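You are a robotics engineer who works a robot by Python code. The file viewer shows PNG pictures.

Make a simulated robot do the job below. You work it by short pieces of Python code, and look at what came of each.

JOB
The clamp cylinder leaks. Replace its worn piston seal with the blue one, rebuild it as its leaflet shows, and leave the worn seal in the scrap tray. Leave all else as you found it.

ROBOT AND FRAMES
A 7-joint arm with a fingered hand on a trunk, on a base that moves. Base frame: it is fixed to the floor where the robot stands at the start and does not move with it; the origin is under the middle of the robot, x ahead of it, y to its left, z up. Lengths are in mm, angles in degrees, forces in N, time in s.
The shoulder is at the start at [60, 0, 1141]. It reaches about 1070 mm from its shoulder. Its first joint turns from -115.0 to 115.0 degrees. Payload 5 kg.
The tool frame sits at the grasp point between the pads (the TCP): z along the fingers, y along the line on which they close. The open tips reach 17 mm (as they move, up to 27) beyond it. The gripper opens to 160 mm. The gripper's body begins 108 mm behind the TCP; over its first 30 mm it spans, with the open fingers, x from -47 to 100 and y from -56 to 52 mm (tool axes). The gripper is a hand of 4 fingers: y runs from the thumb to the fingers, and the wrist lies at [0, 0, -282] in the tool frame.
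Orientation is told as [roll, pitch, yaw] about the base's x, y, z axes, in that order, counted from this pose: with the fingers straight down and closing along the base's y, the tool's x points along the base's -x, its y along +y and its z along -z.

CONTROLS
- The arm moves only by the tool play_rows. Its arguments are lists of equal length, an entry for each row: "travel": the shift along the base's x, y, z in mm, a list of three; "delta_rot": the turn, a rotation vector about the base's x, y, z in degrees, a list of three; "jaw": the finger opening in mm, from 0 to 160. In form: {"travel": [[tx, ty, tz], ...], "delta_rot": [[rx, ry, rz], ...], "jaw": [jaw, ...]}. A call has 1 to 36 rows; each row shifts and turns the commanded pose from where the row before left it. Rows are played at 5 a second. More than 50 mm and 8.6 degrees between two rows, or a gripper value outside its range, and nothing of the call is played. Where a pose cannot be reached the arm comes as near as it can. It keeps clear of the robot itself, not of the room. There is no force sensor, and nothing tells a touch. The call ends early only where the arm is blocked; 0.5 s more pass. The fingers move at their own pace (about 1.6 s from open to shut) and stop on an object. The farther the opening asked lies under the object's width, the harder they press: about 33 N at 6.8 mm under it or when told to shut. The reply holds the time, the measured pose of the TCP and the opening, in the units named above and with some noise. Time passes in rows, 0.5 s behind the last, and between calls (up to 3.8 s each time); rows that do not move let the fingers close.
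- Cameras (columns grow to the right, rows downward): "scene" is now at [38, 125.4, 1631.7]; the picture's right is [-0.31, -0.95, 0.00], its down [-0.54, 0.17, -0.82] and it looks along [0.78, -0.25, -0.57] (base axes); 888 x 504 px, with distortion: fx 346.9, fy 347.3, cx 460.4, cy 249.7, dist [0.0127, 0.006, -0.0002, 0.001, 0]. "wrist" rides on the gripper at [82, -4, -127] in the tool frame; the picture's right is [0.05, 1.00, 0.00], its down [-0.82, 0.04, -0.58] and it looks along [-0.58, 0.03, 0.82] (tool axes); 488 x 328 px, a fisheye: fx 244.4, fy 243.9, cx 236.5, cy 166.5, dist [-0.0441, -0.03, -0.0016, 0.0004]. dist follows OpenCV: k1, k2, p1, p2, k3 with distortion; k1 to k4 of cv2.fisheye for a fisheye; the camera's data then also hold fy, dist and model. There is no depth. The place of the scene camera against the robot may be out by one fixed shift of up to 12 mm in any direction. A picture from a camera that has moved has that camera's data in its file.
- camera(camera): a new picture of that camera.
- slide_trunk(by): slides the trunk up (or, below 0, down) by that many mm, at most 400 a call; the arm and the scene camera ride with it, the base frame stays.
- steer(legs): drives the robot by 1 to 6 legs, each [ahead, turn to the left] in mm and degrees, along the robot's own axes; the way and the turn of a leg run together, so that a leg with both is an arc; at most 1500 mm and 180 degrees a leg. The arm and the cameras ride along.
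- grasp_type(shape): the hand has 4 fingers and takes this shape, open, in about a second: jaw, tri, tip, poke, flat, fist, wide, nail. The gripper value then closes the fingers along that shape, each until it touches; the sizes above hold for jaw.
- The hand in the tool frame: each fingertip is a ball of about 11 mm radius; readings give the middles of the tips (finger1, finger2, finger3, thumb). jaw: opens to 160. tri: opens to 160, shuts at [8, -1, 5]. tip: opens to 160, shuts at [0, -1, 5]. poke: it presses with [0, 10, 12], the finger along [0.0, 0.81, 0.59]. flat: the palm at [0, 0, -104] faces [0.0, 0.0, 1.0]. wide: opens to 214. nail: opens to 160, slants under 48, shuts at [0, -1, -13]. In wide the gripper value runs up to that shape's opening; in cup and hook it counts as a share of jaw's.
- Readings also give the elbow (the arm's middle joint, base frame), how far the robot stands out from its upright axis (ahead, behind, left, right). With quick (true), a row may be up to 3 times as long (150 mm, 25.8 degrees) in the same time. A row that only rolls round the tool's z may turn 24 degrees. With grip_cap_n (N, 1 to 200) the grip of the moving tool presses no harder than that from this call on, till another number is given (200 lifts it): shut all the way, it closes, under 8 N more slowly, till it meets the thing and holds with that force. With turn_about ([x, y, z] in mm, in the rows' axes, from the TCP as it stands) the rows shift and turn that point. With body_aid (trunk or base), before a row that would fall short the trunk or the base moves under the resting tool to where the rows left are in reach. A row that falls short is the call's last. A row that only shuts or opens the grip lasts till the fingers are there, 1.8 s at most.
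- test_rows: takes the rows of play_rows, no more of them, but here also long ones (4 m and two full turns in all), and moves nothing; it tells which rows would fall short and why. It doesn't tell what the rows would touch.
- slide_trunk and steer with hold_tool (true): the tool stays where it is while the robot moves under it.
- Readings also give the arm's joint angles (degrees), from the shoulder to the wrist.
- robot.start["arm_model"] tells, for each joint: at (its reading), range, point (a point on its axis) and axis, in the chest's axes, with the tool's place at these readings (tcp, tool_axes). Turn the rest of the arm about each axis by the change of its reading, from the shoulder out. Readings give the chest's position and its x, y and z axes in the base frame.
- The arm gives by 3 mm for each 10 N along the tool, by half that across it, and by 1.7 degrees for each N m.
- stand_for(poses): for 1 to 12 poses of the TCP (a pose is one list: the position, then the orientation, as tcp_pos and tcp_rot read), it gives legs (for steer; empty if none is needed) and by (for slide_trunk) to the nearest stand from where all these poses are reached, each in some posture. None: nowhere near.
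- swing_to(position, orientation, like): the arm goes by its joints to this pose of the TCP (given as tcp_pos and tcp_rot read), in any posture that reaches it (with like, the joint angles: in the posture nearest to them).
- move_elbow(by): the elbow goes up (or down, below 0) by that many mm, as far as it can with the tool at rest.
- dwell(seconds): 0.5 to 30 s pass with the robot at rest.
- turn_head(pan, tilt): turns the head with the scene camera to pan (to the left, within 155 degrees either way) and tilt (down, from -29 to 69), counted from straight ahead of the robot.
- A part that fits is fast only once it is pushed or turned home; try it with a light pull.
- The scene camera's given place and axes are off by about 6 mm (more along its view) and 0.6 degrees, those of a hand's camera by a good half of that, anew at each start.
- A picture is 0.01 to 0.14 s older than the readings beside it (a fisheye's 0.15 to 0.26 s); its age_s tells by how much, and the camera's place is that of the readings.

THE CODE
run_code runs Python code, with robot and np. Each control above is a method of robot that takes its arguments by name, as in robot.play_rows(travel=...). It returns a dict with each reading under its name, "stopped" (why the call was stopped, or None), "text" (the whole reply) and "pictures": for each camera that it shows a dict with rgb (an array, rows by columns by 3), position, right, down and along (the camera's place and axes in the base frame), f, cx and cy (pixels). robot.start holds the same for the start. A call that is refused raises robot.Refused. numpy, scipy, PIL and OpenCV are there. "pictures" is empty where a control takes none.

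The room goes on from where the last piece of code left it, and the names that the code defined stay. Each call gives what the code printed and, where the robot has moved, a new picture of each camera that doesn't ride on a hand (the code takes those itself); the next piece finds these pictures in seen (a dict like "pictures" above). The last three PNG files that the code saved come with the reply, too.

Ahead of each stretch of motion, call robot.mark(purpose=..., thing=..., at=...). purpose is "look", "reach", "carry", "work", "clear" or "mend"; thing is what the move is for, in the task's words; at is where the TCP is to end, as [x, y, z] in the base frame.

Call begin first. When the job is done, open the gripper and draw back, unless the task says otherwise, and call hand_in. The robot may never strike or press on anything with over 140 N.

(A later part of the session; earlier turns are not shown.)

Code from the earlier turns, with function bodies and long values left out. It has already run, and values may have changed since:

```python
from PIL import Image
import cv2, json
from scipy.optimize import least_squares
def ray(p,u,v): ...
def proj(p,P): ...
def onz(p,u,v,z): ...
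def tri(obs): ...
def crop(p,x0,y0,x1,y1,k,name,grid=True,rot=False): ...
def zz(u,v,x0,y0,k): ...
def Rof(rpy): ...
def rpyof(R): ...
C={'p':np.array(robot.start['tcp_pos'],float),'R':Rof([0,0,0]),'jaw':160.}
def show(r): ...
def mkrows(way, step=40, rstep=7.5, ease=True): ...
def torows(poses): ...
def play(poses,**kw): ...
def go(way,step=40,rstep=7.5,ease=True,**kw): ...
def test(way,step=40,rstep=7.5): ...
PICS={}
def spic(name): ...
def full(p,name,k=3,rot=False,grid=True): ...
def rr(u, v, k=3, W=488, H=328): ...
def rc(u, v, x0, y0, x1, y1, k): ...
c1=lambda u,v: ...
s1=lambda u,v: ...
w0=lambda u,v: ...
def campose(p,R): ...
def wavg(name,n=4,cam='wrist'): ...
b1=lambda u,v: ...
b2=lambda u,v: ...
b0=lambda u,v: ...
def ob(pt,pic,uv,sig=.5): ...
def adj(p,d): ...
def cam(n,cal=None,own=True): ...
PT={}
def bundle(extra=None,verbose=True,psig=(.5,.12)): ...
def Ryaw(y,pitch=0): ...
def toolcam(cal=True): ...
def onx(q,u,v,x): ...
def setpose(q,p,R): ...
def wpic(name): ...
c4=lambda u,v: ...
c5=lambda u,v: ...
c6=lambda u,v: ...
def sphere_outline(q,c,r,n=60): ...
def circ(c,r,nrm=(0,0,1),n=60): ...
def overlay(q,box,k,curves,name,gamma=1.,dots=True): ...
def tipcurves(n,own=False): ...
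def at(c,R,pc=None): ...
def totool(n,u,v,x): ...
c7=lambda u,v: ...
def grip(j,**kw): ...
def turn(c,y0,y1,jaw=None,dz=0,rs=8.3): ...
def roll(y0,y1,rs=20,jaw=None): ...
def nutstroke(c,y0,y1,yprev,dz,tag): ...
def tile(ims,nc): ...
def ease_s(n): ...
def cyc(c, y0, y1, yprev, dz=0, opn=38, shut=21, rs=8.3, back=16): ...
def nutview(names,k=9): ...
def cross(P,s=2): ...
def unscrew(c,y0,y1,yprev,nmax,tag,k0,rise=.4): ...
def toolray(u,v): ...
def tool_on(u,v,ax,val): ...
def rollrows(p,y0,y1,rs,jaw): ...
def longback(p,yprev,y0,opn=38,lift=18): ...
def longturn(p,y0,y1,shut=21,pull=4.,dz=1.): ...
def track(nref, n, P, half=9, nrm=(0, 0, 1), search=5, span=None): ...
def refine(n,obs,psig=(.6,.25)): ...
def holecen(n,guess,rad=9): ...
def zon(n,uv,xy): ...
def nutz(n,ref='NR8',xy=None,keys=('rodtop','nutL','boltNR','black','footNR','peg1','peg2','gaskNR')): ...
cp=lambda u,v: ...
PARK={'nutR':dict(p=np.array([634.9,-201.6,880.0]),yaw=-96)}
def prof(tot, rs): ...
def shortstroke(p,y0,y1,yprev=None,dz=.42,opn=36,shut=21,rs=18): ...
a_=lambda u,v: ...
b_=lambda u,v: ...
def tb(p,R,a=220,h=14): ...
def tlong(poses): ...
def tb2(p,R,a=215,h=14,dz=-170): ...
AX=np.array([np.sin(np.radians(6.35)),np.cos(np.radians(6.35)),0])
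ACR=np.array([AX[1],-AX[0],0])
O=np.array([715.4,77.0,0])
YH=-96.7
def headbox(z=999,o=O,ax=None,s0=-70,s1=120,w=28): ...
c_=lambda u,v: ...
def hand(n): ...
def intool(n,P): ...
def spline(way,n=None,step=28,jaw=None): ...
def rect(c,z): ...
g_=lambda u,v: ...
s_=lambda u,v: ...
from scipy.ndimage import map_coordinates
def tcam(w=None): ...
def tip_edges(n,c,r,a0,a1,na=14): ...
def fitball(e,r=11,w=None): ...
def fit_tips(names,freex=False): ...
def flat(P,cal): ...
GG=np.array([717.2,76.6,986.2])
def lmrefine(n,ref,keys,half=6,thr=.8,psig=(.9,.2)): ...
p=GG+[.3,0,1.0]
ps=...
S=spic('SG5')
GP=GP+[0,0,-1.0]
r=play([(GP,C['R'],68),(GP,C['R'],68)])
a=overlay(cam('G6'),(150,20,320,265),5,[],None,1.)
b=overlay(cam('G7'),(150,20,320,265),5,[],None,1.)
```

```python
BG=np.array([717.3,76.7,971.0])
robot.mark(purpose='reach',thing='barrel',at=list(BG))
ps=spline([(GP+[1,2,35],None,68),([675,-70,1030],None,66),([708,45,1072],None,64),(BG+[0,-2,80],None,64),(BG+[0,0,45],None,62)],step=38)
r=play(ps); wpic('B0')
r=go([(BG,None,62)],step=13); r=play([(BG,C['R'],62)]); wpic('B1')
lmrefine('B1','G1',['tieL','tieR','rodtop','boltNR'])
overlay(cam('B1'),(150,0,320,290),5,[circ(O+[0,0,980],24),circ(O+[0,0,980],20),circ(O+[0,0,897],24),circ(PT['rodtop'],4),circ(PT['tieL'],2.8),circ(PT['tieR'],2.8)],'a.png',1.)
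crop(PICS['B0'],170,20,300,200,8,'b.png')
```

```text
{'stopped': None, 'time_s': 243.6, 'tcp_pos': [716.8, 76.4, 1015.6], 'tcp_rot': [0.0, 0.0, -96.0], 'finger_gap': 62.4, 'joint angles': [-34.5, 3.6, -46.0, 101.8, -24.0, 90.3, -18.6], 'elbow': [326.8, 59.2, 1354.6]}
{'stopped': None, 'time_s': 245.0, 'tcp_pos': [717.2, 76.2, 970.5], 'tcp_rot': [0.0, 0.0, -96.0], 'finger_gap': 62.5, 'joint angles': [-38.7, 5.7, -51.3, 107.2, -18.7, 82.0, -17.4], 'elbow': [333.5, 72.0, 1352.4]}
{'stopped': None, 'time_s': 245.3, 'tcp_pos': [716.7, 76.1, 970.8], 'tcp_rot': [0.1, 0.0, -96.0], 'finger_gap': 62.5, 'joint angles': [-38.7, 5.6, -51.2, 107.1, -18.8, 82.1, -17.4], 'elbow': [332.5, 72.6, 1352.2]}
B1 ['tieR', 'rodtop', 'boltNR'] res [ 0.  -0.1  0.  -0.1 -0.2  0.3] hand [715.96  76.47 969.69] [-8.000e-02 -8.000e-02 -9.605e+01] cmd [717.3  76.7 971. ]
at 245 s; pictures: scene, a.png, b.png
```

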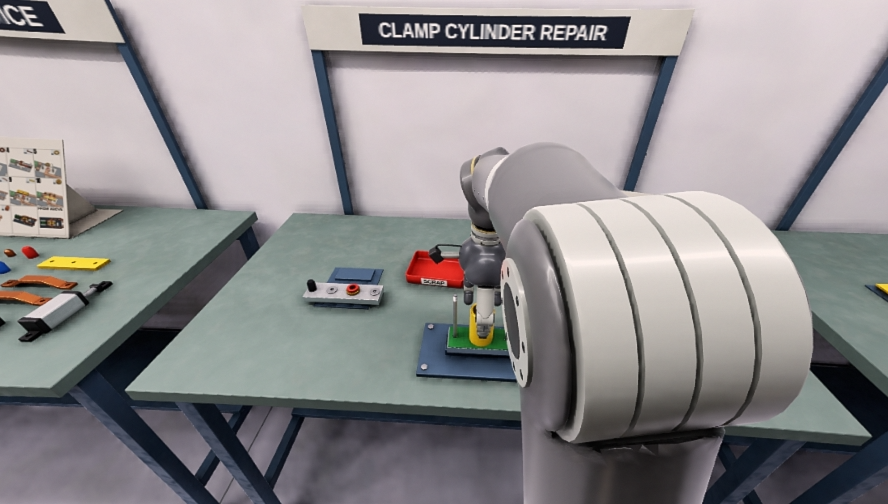

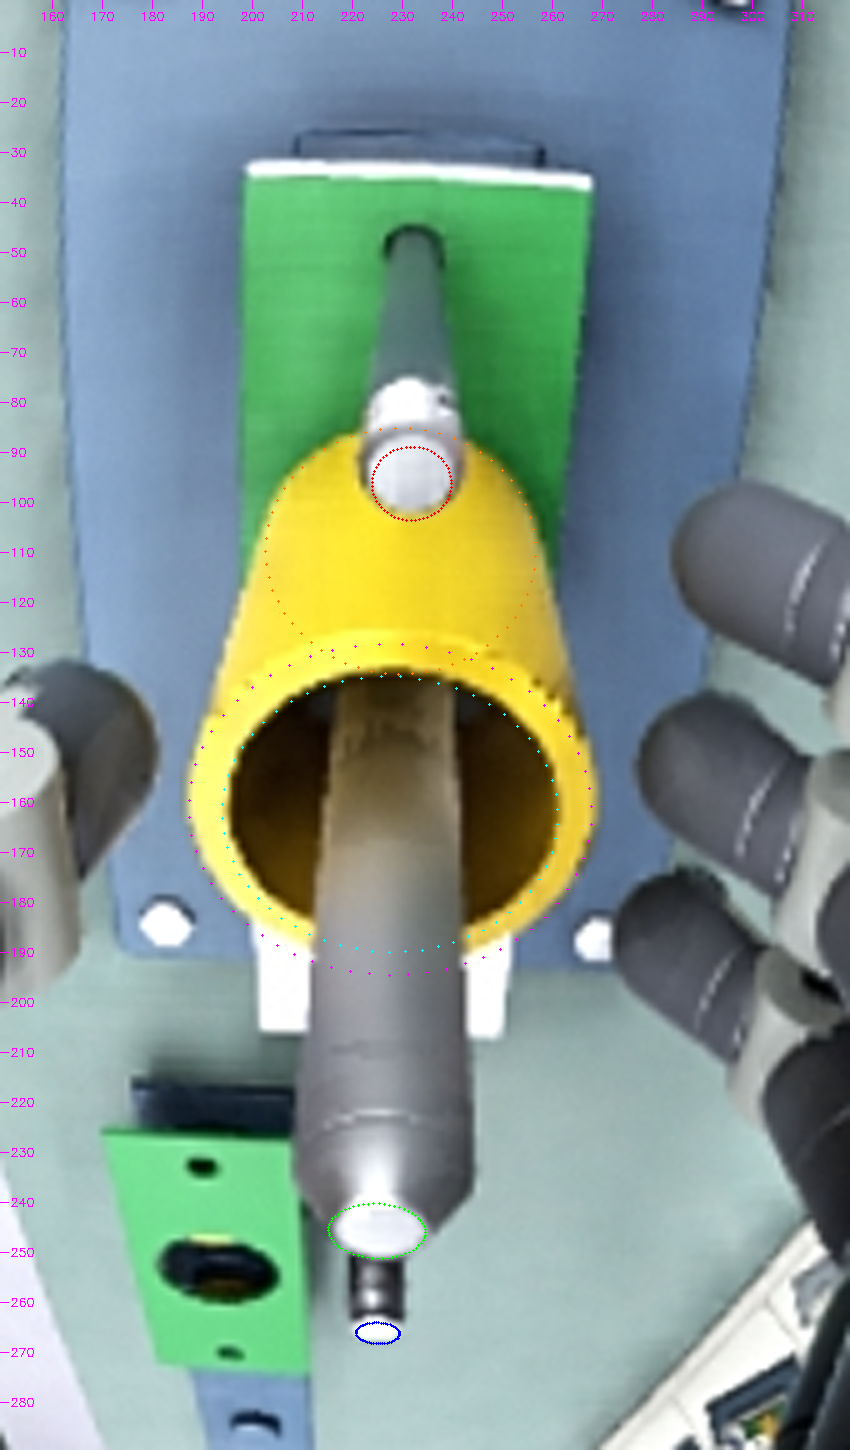

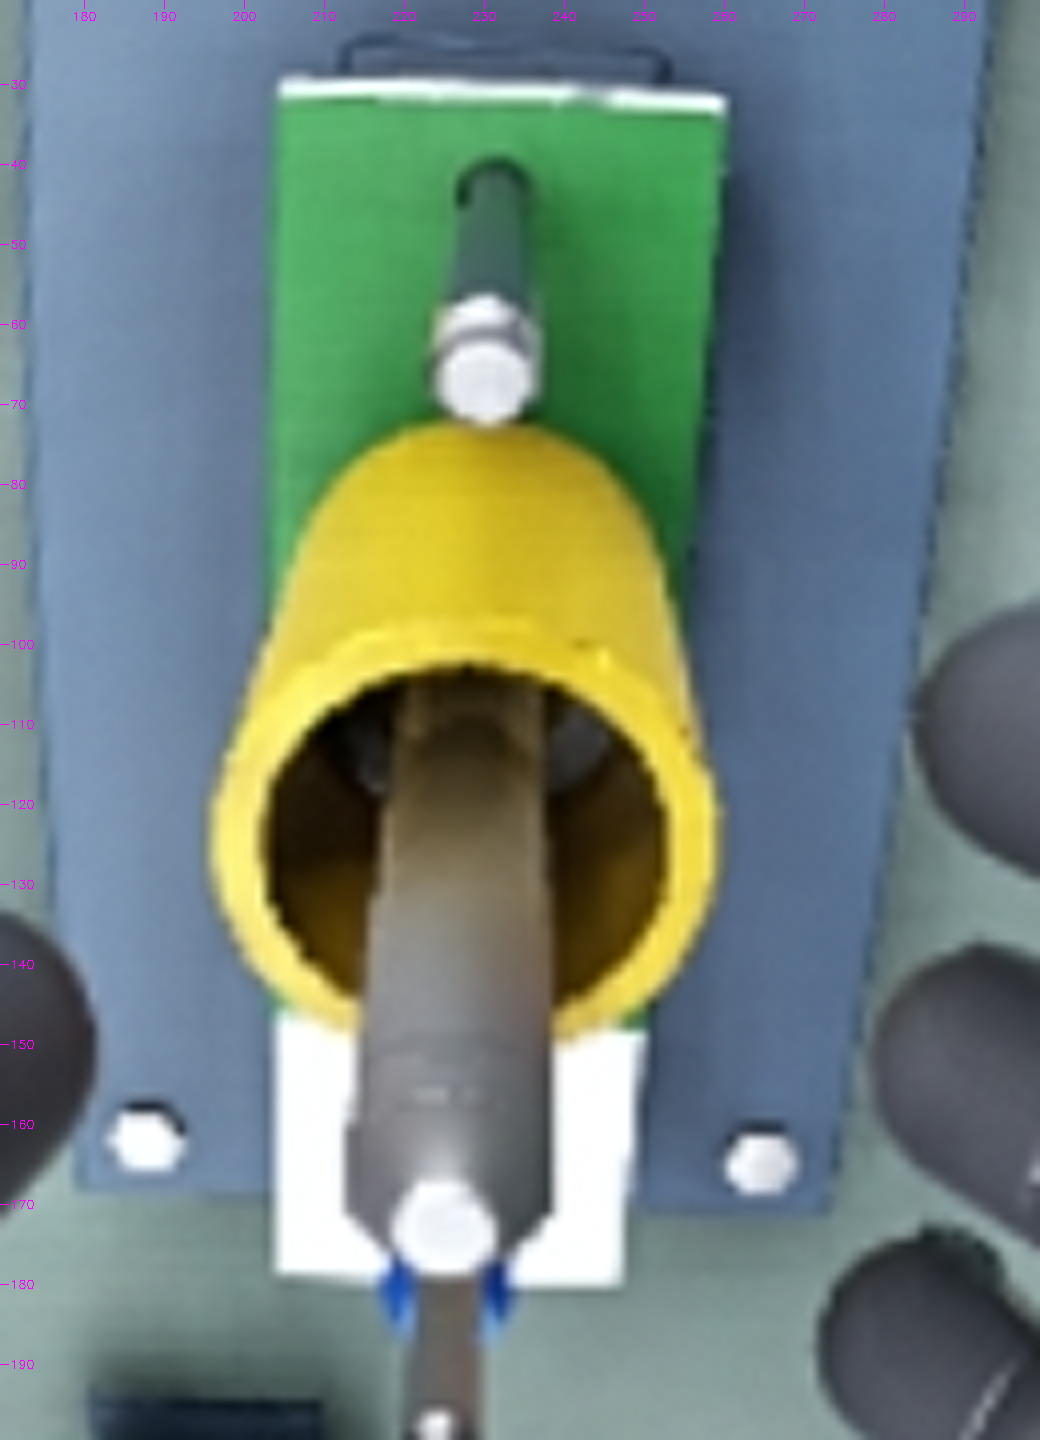

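```python
p=BG+[.3,0,0]; BGRIP=p.copy()
r=play([(p,C['R'],62),(p,C['R'],41),(p,C['R'],41)],grip_cap_n=20); print(r['fingertips']); wpic('B2')
robot.mark(purpose='carry',thing='barrel',at=[700,300,925])
r=play([(p+[0,0,z],C['R'],41) for z in (2,5,9,13,17,20,20)]); wpic('B3')
a=overlay(cam('B2'),(150,20,320,290),5,[],None,1.);b=overlay(cam('B3'),(150,20,320,290),5,[circ(PT['rodtop'],4)],None,1.)
Image.fromarray(tile([a,b],2)).save('a.png')
S=spic('SB3'); crop(S,425,265,535,365,11,'b.png')
```

```text
{'stopped': None, 'time_s': 247.2, 'tcp_pos': [716.3, 76.1, 971.3], 'tcp_rot': [0.1, 0.0, -96.0], 'finger_gap': 40.1, 'joint angles': [-38.8, 5.5, -51.2, 107.1, -18.9, 82.2, -17.3], 'elbow': [332.5, 72.6, 1352.2]}
[[30.5, 24.4, 4.4], [0.1, 36.0, 6.5], [-29.9, 24.5, 4.6], [-0.4, -30.7, 3.0]]
{'stopped': None, 'time_s': 249.3, 'tcp_pos': [717.3, 76.2, 990.9], 'tcp_rot': [0.1, 0.0, -96.0], 'finger_gap': 40.9, 'joint angles': [-38.8, 4.8, -50.9, 104.8, -21.0, 85.6, -17.9], 'elbow': [328.5, 69.1, 1353.6]}
at 249 s; pictures: scene, a.png, b.png
```

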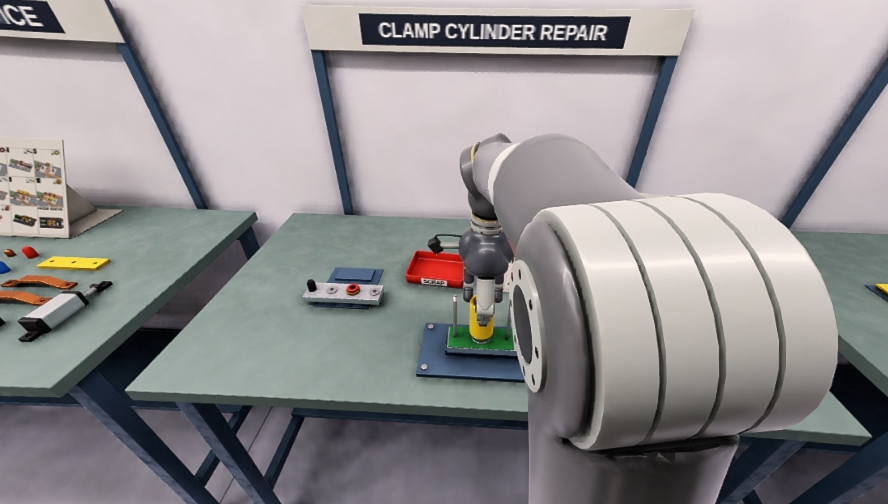

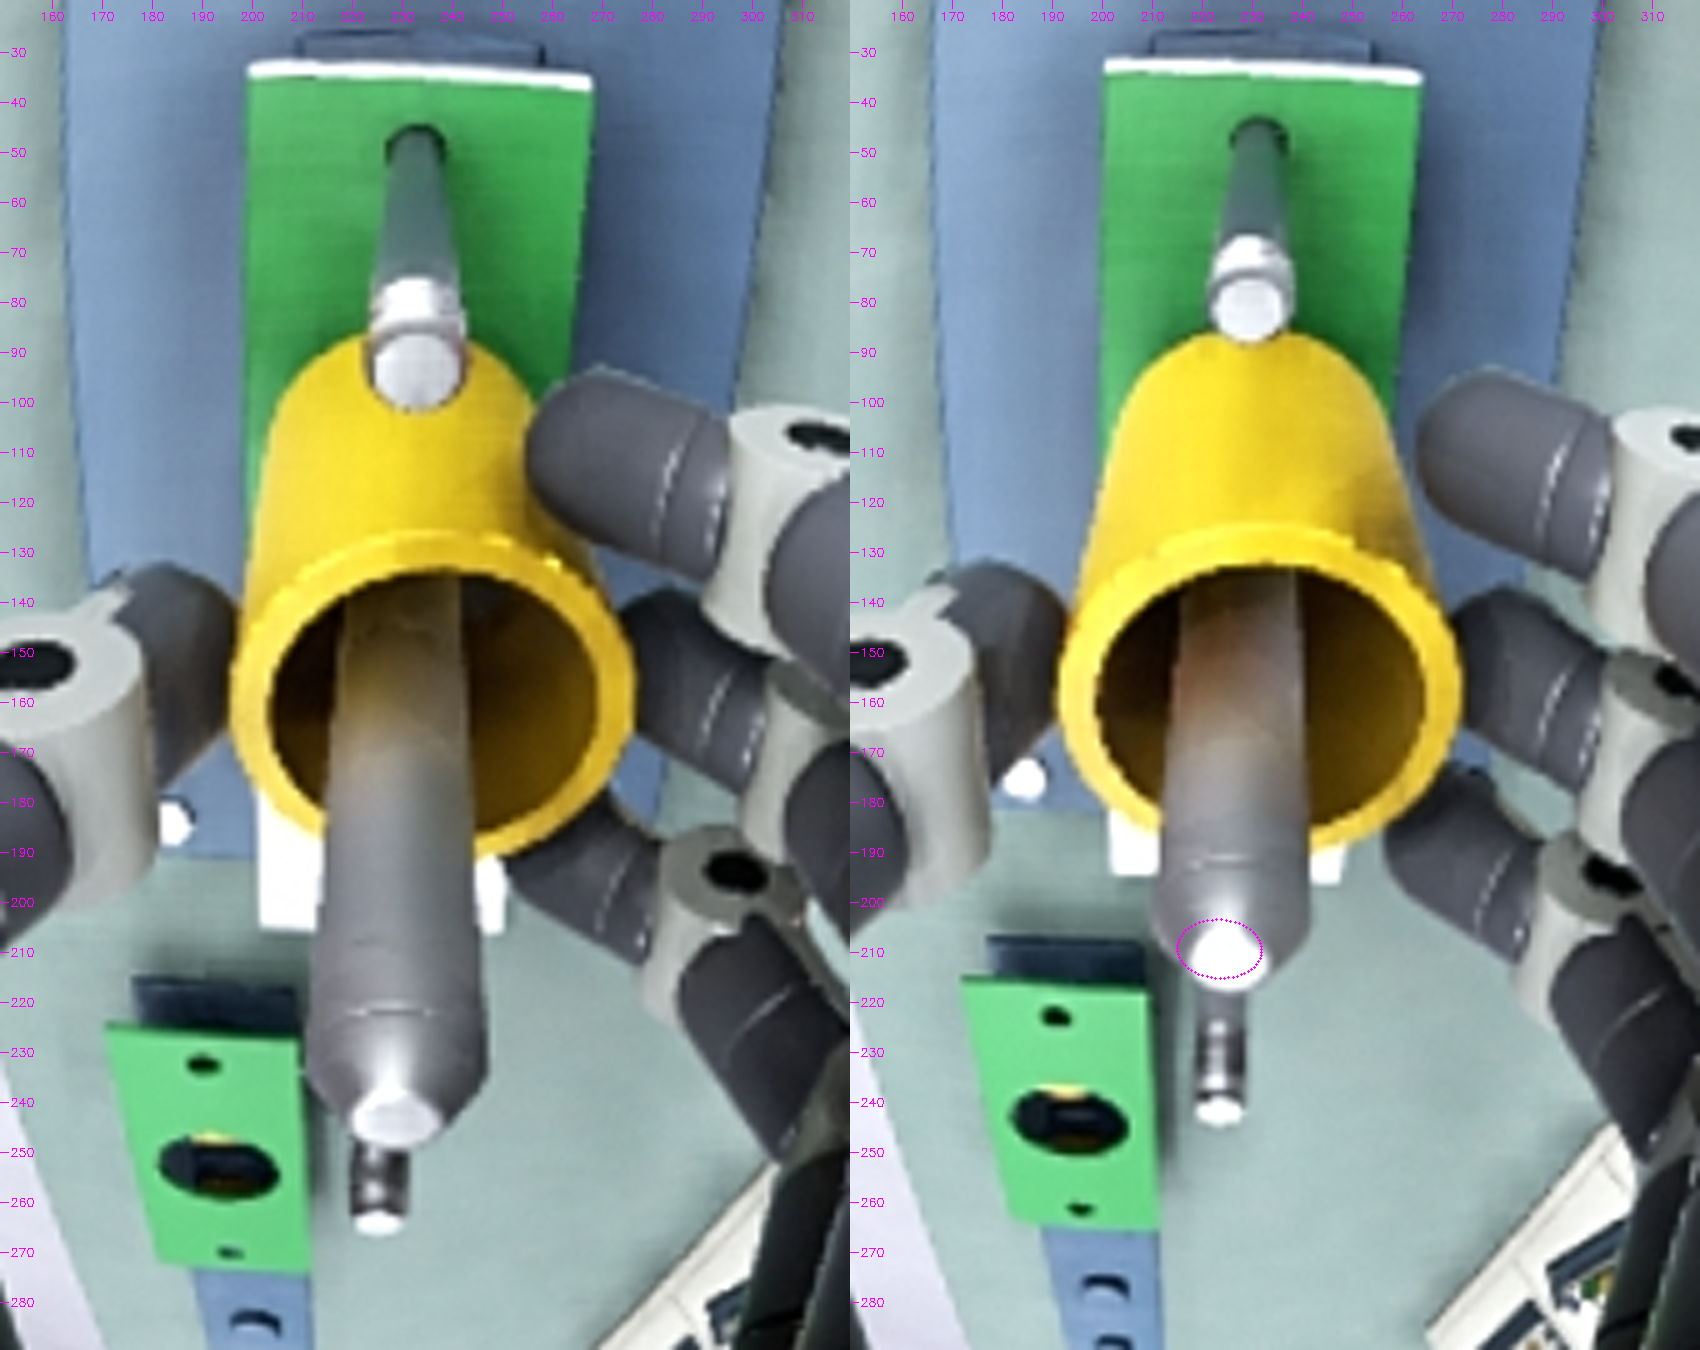

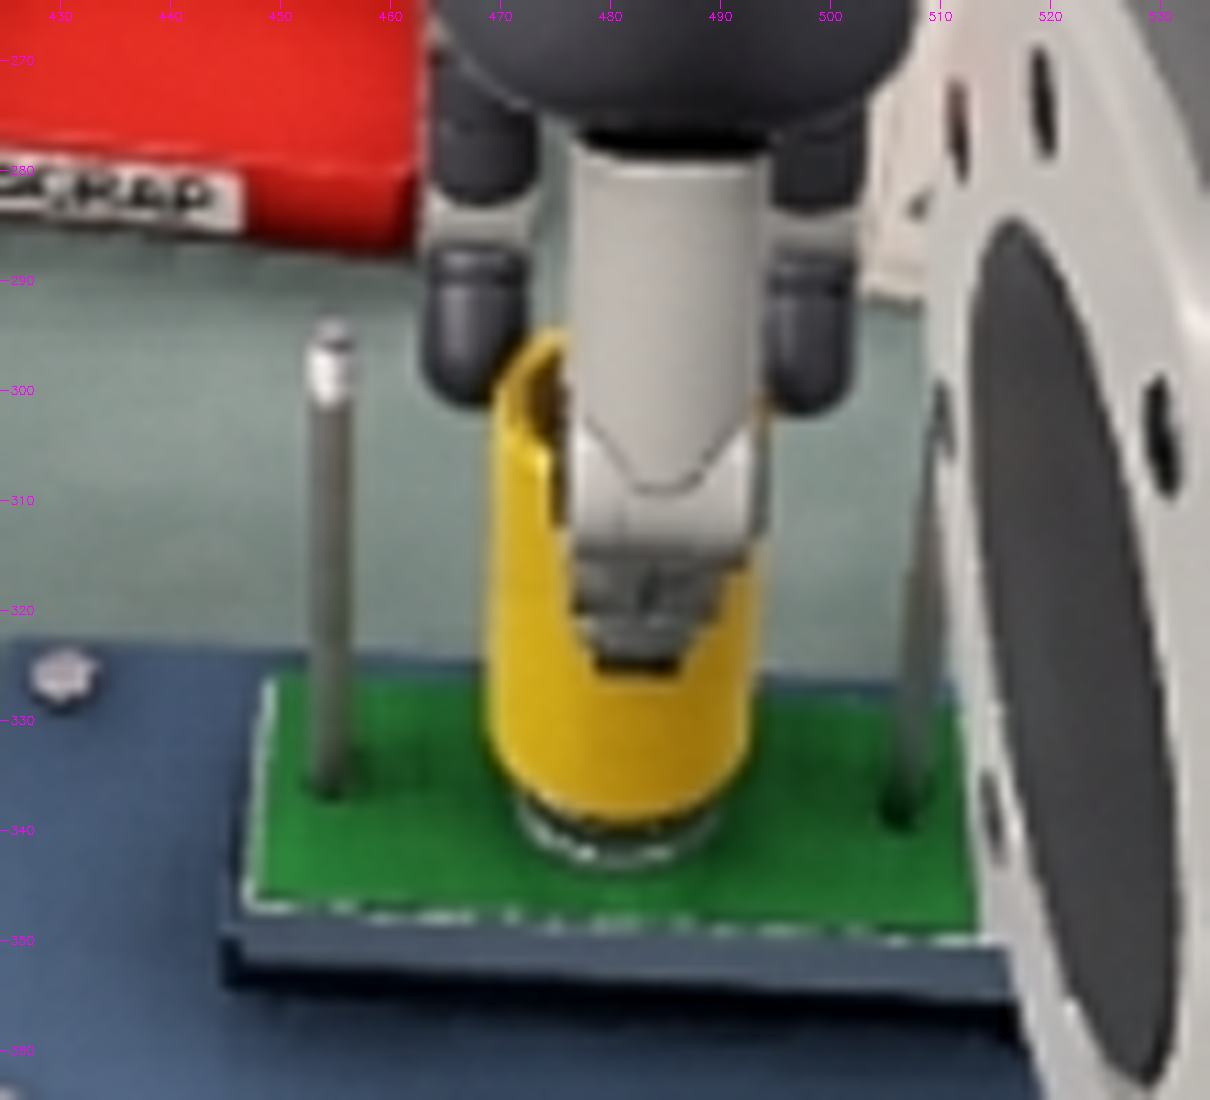

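```python
p=BGRIP-1.8*ACR
r=play([(p+[0,0,z],C['R'],41) for z in (22,26,31,37,44,52,60,60)]); wpic('B4'); S=spic('SB4')
a=overlay(cam('B4'),(150,20,320,260),5,[circ(PT['rodtop'],4)],None,1.); b=cv2.resize(S['rgb'][255:365,435:535],None,fx=11,fy=11,interpolation=cv2.INTER_CUBIC)
Image.fromarray(tile([a,b],2)).save('a.png')
```

```text
{'stopped': None, 'time_s': 251.4, 'tcp_pos': [715.6, 76.9, 1030.7], 'tcp_rot': [0.1, 0.0, -96.0], 'finger_gap': 40.9, 'joint angles': [-39.0, 2.8, -50.2, 100.4, -25.5, 92.9, -19.2], 'elbow': [322.7, 58.3, 1355.9]}
at 251 s; pictures: scene
```

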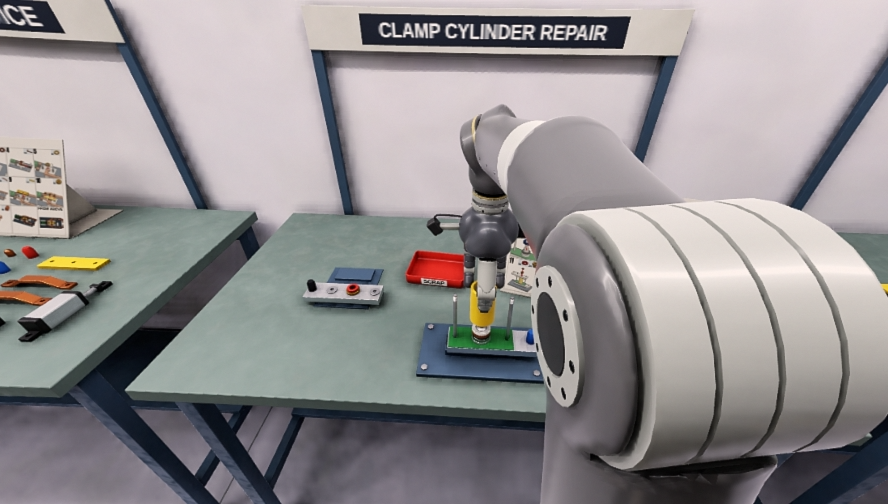

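View /workdir/runs/start0/a.png

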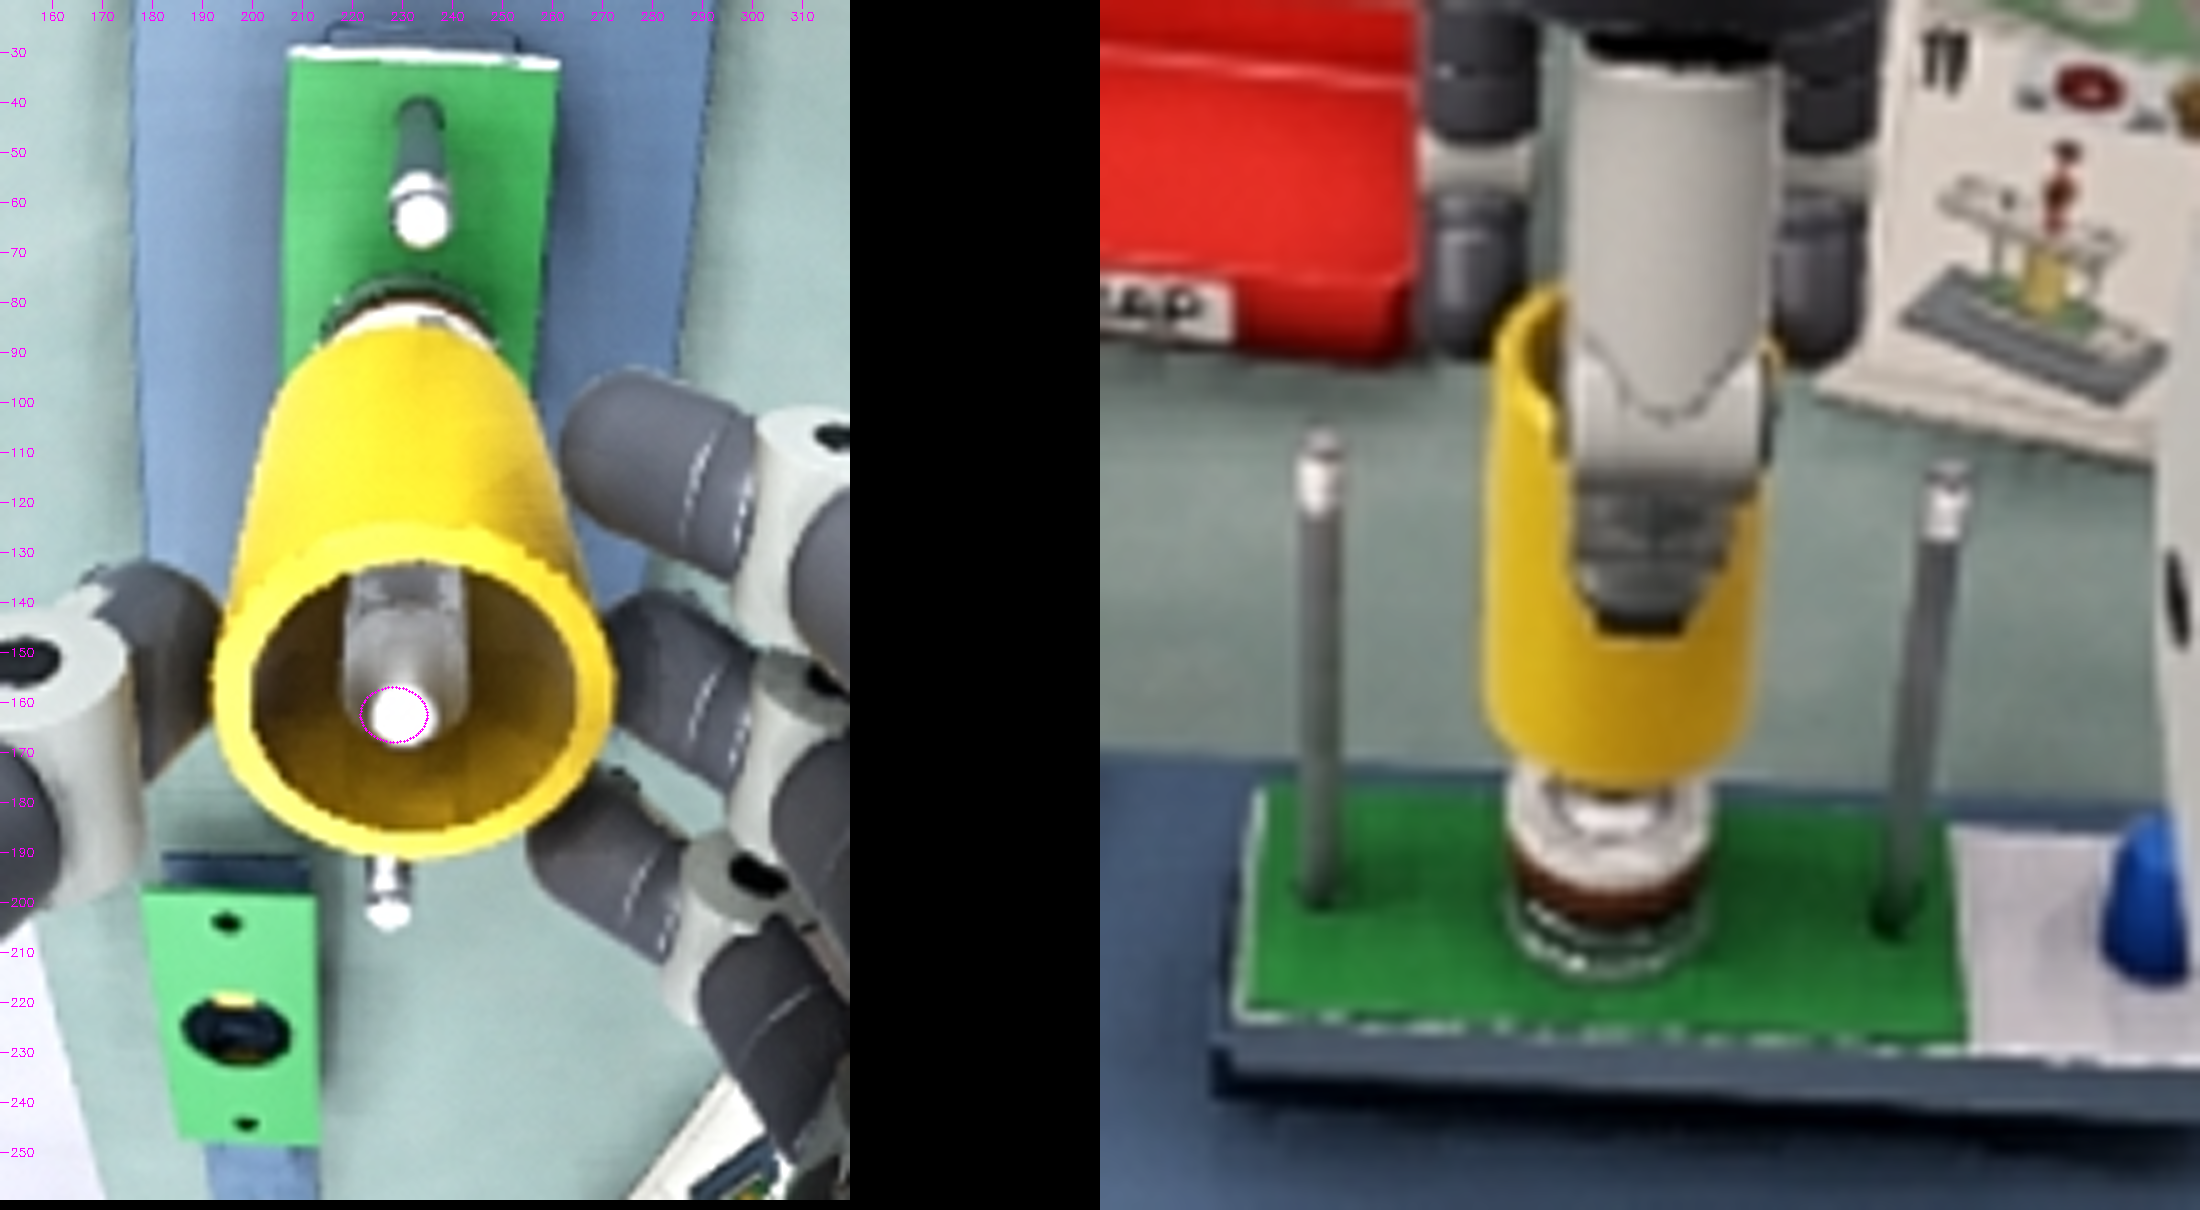

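```python
r=go([(p+[0,0,156],None,41)],step=16); wpic('B5')
BP=np.array([705,300,926.])
ps=spline([(p+[0,18,166],None,None),([712,190,1125],None,None),(BP+[0,-8,85],None,None),(BP+[0,0,8],None,None)],step=32)
r=play(ps+[ps[-1]]); wpic('B6')
r=play([(BP+[0,0,z],C['R'],41) for z in (6,4,2.5,1,1)]); wpic('B7')
S=spic('SB7'); crop(S,440,270,545,365,12,'b.png')
a=overlay(cam('B5'),(170,40,290,210),5,[circ(PT['rodtop'],4)],None,1.);b=overlay(cam('B6'),(170,40,290,210),5,[],None,1.);c=overlay(cam('B7'),(170,40,290,210),5,[],None,1.)
Image.fromarray(tile([a,b,c],3)).save('a.png')
```

```text
{'stopped': None, 'time_s': 253.3, 'tcp_pos': [714.8, 75.3, 1126.9], 'tcp_rot': [0.1, 0.0, -96.0], 'finger_gap': 41.9, 'joint angles': [-37.4, 2.9, -49.2, 86.2, -34.4, 112.0, -28.1], 'elbow': [321.5, 57.6, 1355.1]}
{'stopped': None, 'time_s': 256.8, 'tcp_pos': [704.3, 300.0, 933.3], 'tcp_rot': [0.1, 0.0, -96.0], 'finger_gap': 39.9, 'joint angles': [-51.5, 16.9, -41.3, 100.5, -10.5, 79.2, 4.4], 'elbow': [357.4, 159.3, 1334.1]}
{'stopped': None, 'time_s': 258.3, 'tcp_pos': [704.9, 299.7, 927.1], 'tcp_rot': [0.1, 0.0, -96.0], 'finger_gap': 41.4, 'joint angles': [-51.3, 17.3, -41.1, 101.0, -9.8, 78.2, 4.5], 'elbow': [356.0, 162.8, 1333.7]}
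at 258 s; pictures: scene, b.png, a.png
```

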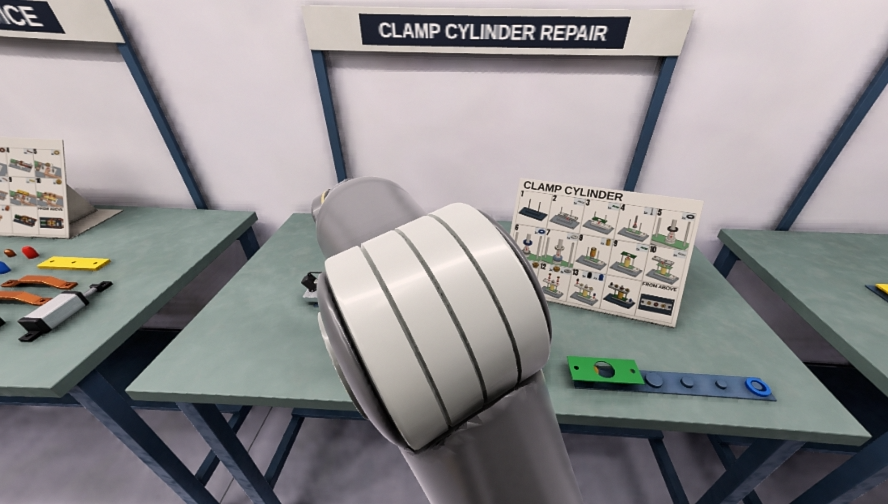

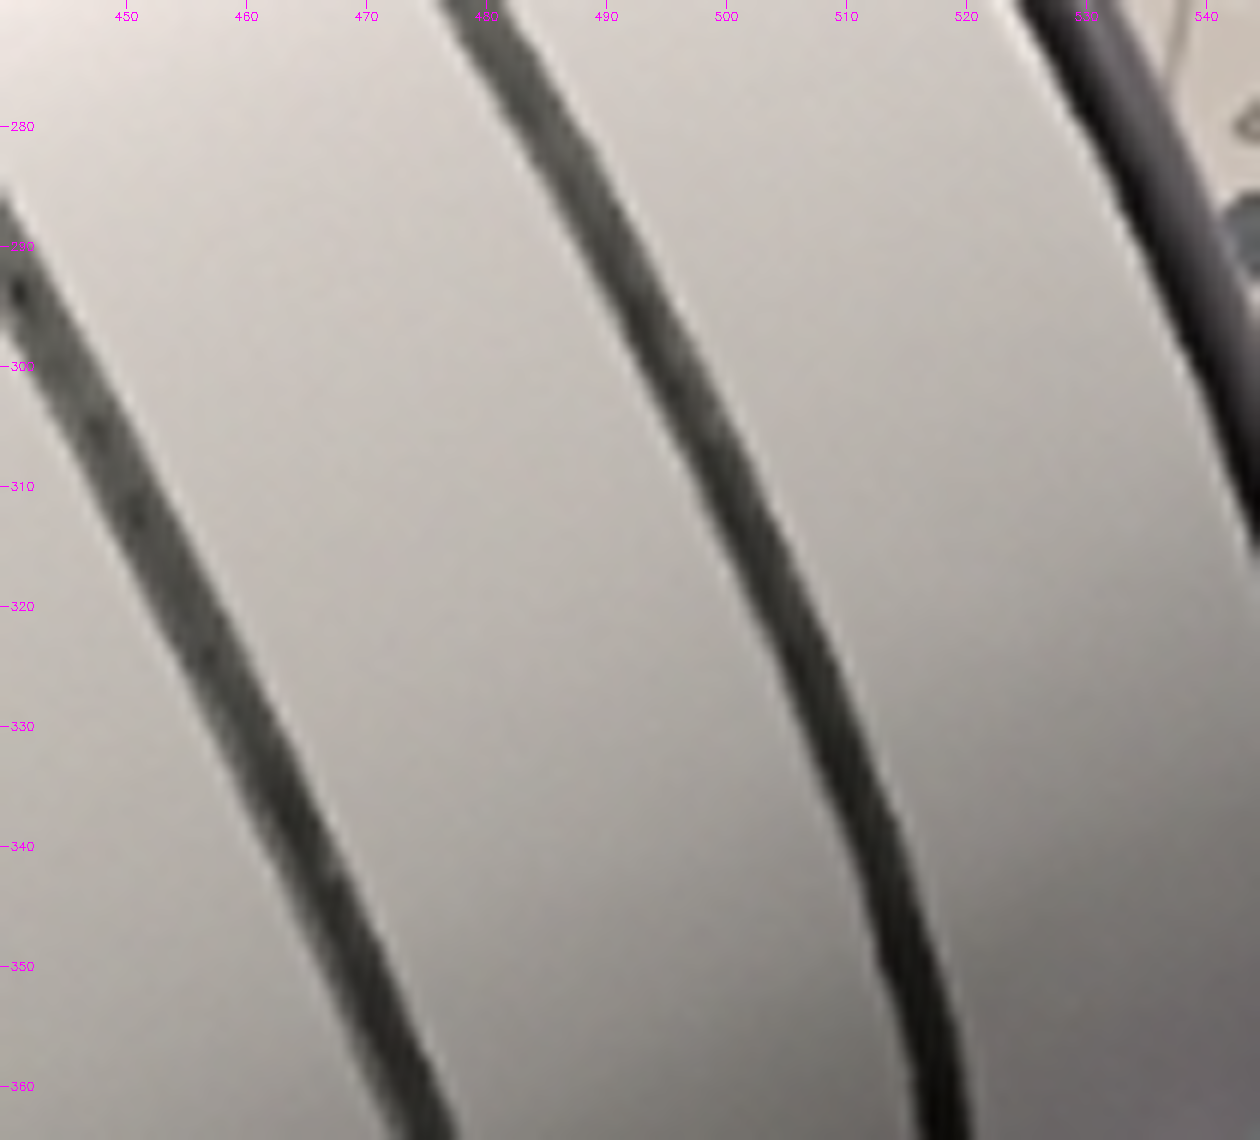

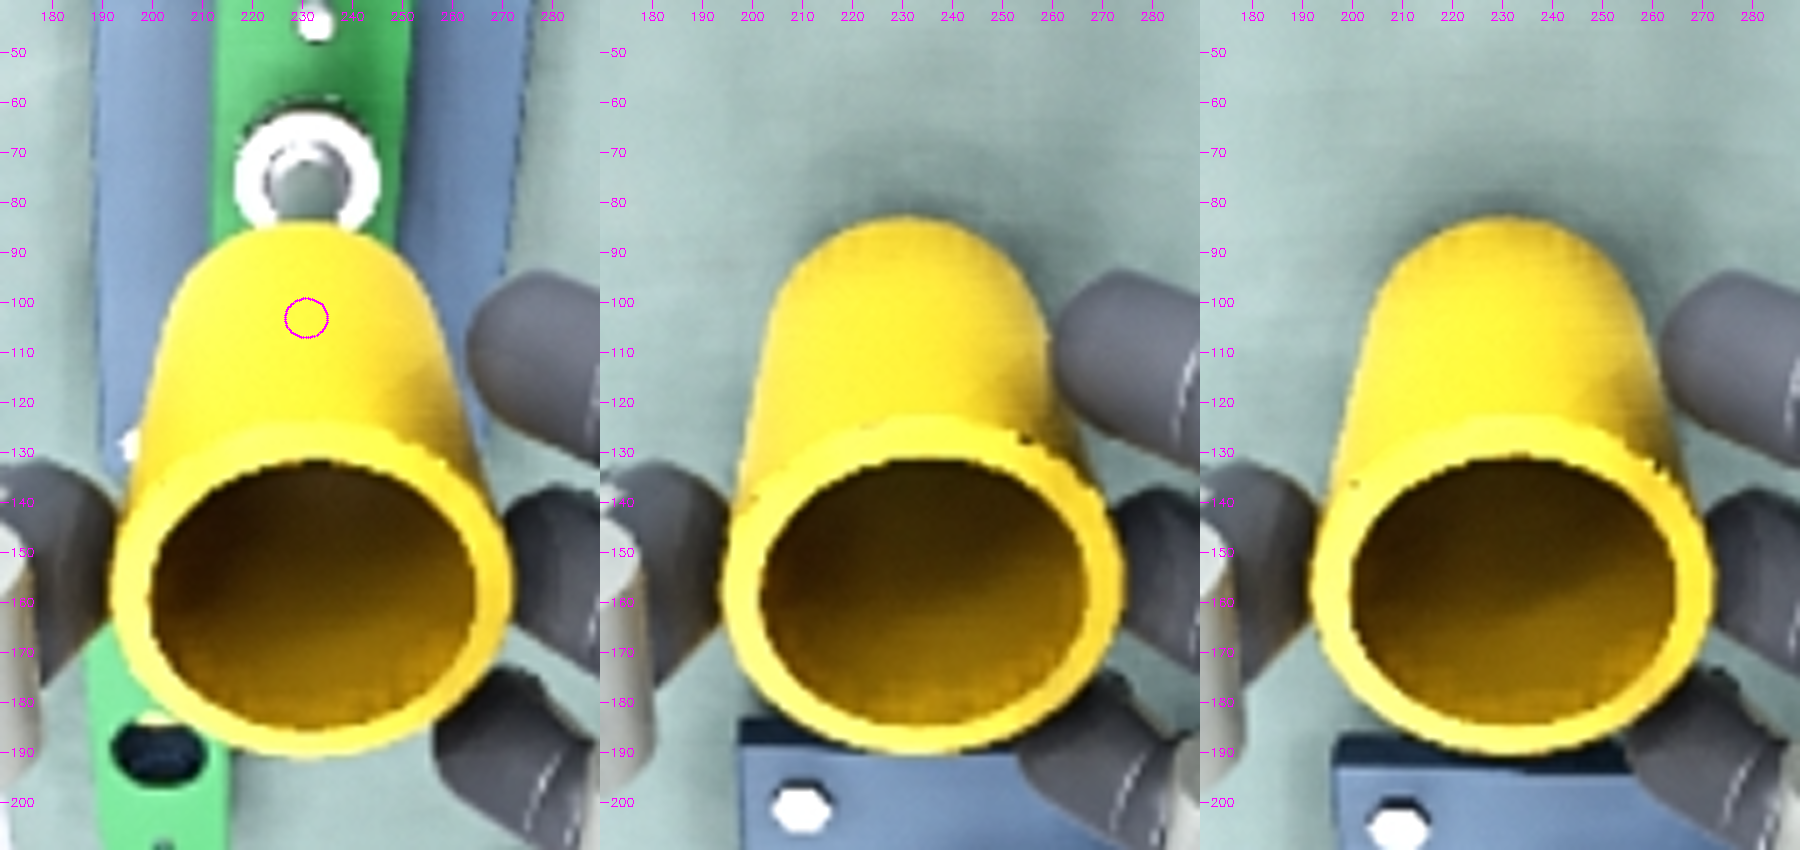

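```python
r=play([(BP+[0,0,z],C['R'],41) for z in (-.5,-2,-3,-3)]); print(C['p']); wpic('B8')
a=overlay(cam('B7'),(170,60,290,215),5,[],None,1.);b=overlay(cam('B8'),(170,60,290,215),5,[],None,1.)
Image.fromarray(tile([a,b],2)).save('a.png')
```

```text
{'stopped': None, 'time_s': 259.6, 'tcp_pos': [704.9, 301.4, 923.1], 'tcp_rot': [0.1, 0.0, -96.0], 'finger_gap': 41.3, 'joint angles': [-51.2, 17.6, -41.0, 101.3, -9.4, 77.6, 4.6], 'elbow': [354.2, 161.0, 1331.3]}
[705. 300. 923.]
at 260 s; pictures: scene, a.png
```

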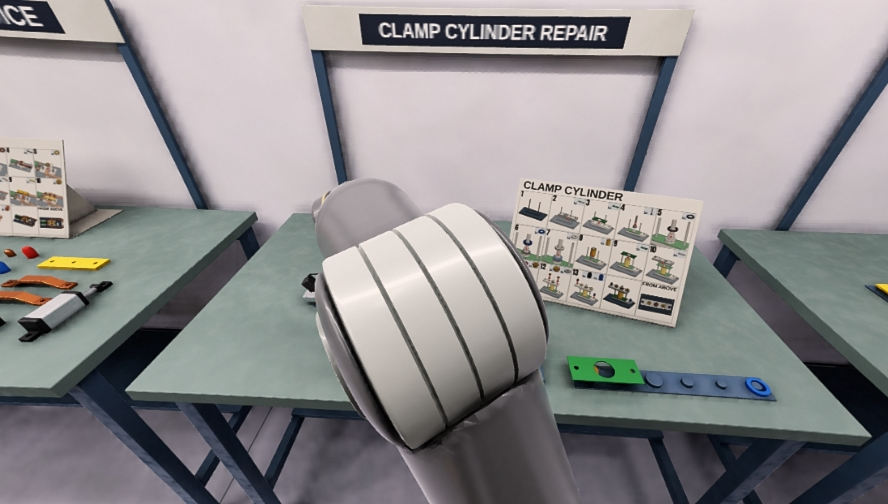

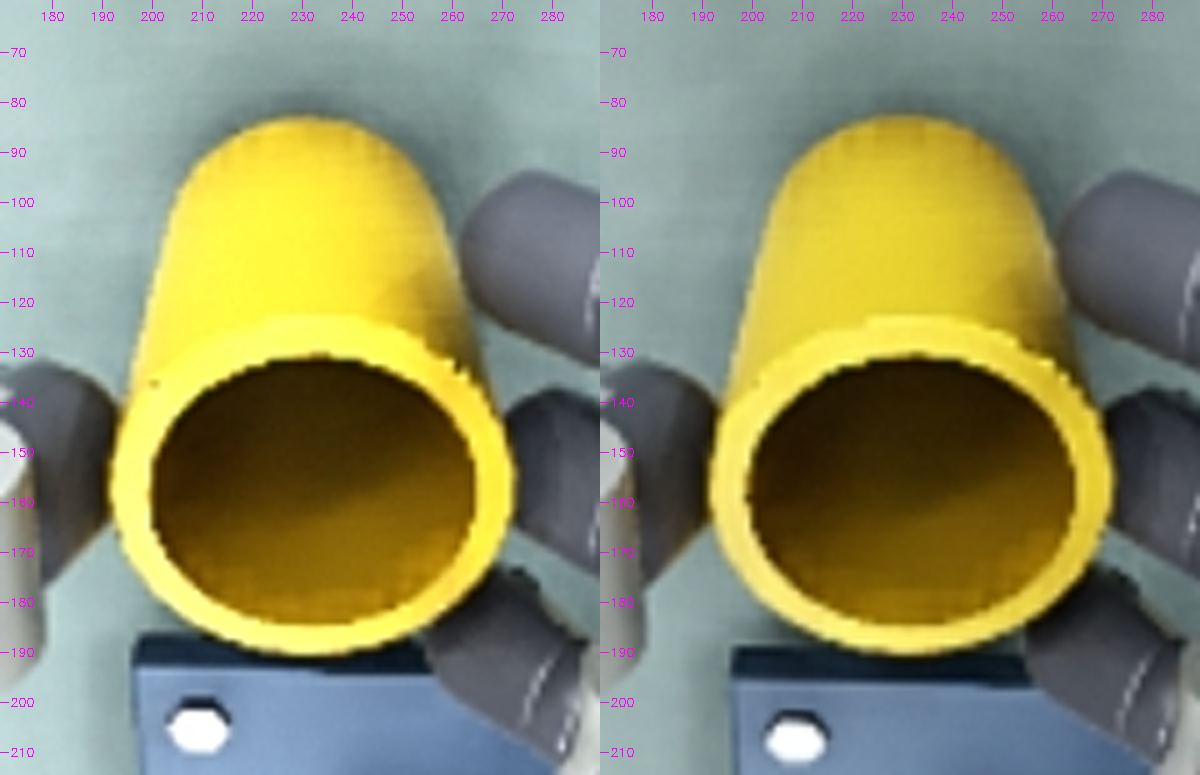

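```python
def edgepts(n,cen,angs,r0,r1,score,sign=1):
    img=PICS[n]['rgb'].astype(float); g=score(img); out=[]
    for a in np.radians(angs):
        s=np.arange(r0,r1,.1); x=cen[0]+s*np.cos(a); y=cen[1]-s*np.sin(a)
        v=map_coordinates(g,[y,x],order=3); d=sign*np.gradient(v); i=np.argmax(d); out.append((x[i],y[i]))
    return np.array(out)
def fitcirc(q,uv,x0,r=None,z=None,nrm=(0,0,1.)):
    # circle in a plane with normal nrm; fix r or z
    nrm=np.array(nrm,float); D=np.array([ray(q,*u)[1] for u in uv]); o=q['position']
    def un(v):
        if r is not None: return v[:3],r
        return np.array([v[0],v[1],z]),v[2]
    def res(v):
        c,rr_=un(v); P=o+D*(((c-o)@nrm)/(D@nrm))[:,None]; return np.linalg.norm(P-c,axis=1)-rr_
    s=least_squares(res,x0,loss='soft_l1',f_scale=.15); c,rr_=un(s.x); return c.round(2),round(float(rr_),2),np.std(s.fun).round(2)
yel=lambda im: im[:,:,0]+im[:,:,1]-2*im[:,:,2]
lum=lambda im: im.mean(2)
t=tcam()
for n,c in (('B1',(228,160)),('B5',(232,158)),('B8',(232,157))):
    e=edgepts(n,c,np.r_[np.arange(0,50,6),np.arange(130,230,6),np.arange(315,360,6)] if n=='B1' else np.arange(0,360,10),22,36,lambda im: im[:,:,0],1)
    print(n,'top inner',fitcirc(t,e,[0,0,-8],r=20))
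    e=edgepts(n,(230,108),np.r_[np.arange(25,65,4),np.arange(115,160,4)] if n=='B1' else np.arange(30,155,5),20,32,yel,-1)
    print(n,'bottom',fitcirc(t,e,[0,0,72],r=24.3))
print(onz(cam('B8'),196.2,195.2,859.6),PT['plateNL'],zon('B8',(196.6,188.8),PT['plateNL'][:2]),zon('B8',(196.2,195.2),PT['plateNL'][:2]))
```

```text
B1 top inner (array([ 0.04, -0.27, -7.73]), 20.0, np.float64(0.15))
B1 bottom (array([ 0.42, -0.74, 73.64]), 24.3, np.float64(0.24))
B5 top inner (array([ 0.07,  2.07, -5.43]), 20.0, np.float64(0.18))
B5 bottom (array([ 2.76, -0.4 , 68.28]), 24.3, np.float64(0.17))
B8 top inner (array([ 0.82,  1.84, -5.51]), 20.0, np.float64(0.21))
B8 bottom (array([2.000e+00, 7.000e-02, 7.391e+01]), 24.3, np.float64(0.09))
[662.46176545 212.21235506 859.6       ] [661.92570004 213.21966248 859.40992151] [661.9796835  213.20369146 850.16578028] [662.69034297 212.99687685 860.47350024]
at 260 s; pictures: none, as the robot has not moved
```

```python
p=BP+[0,0,-4.2]
r=play([(p,C['R'],41),(p,C['R'],41)])
robot.mark(purpose='clear',thing='barrel',at=list(p+[0,0,60]))
r=play([(p,C['R'],66),(p,C['R'],66)]); wpic('B9')
PARK['barrel']=dict(p=p.copy(),yaw=YH)
e=edgepts('B9',(232,157),np.arange(0,360,10),22,36,lambda im: im[:,:,0],1); print(fitcirc(cam('B9'),e,[705,300,930],r=20),fitcirc(t,e,[0,0,-8],r=20))
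overlay(cam('B9'),(150,60,310,215),5,[],'a.png',1.)
```

```text
{'stopped': None, 'time_s': 260.5, 'tcp_pos': [702.6, 300.9, 922.8], 'tcp_rot': [0.2, -0.1, -96.1], 'finger_gap': 40.5, 'joint angles': [-51.3, 17.4, -41.0, 101.7, -9.4, 77.2, 4.8], 'elbow': [356.5, 160.7, 1331.6]}
{'stopped': None, 'time_s': 261.8, 'tcp_pos': [702.1, 299.7, 922.2], 'tcp_rot': [0.1, -0.1, -96.1], 'finger_gap': 65.2, 'joint angles': [-51.2, 17.4, -41.0, 101.6, -9.4, 77.3, 4.7], 'elbow': [356.5, 160.7, 1331.6]}
(array([703.59, 301.03, 928.46]), 20.0, np.float64(0.15)) (array([ 1.42,  1.35, -6.18]), 20.0, np.float64(0.16))
at 262 s; pictures: scene, a.png
```

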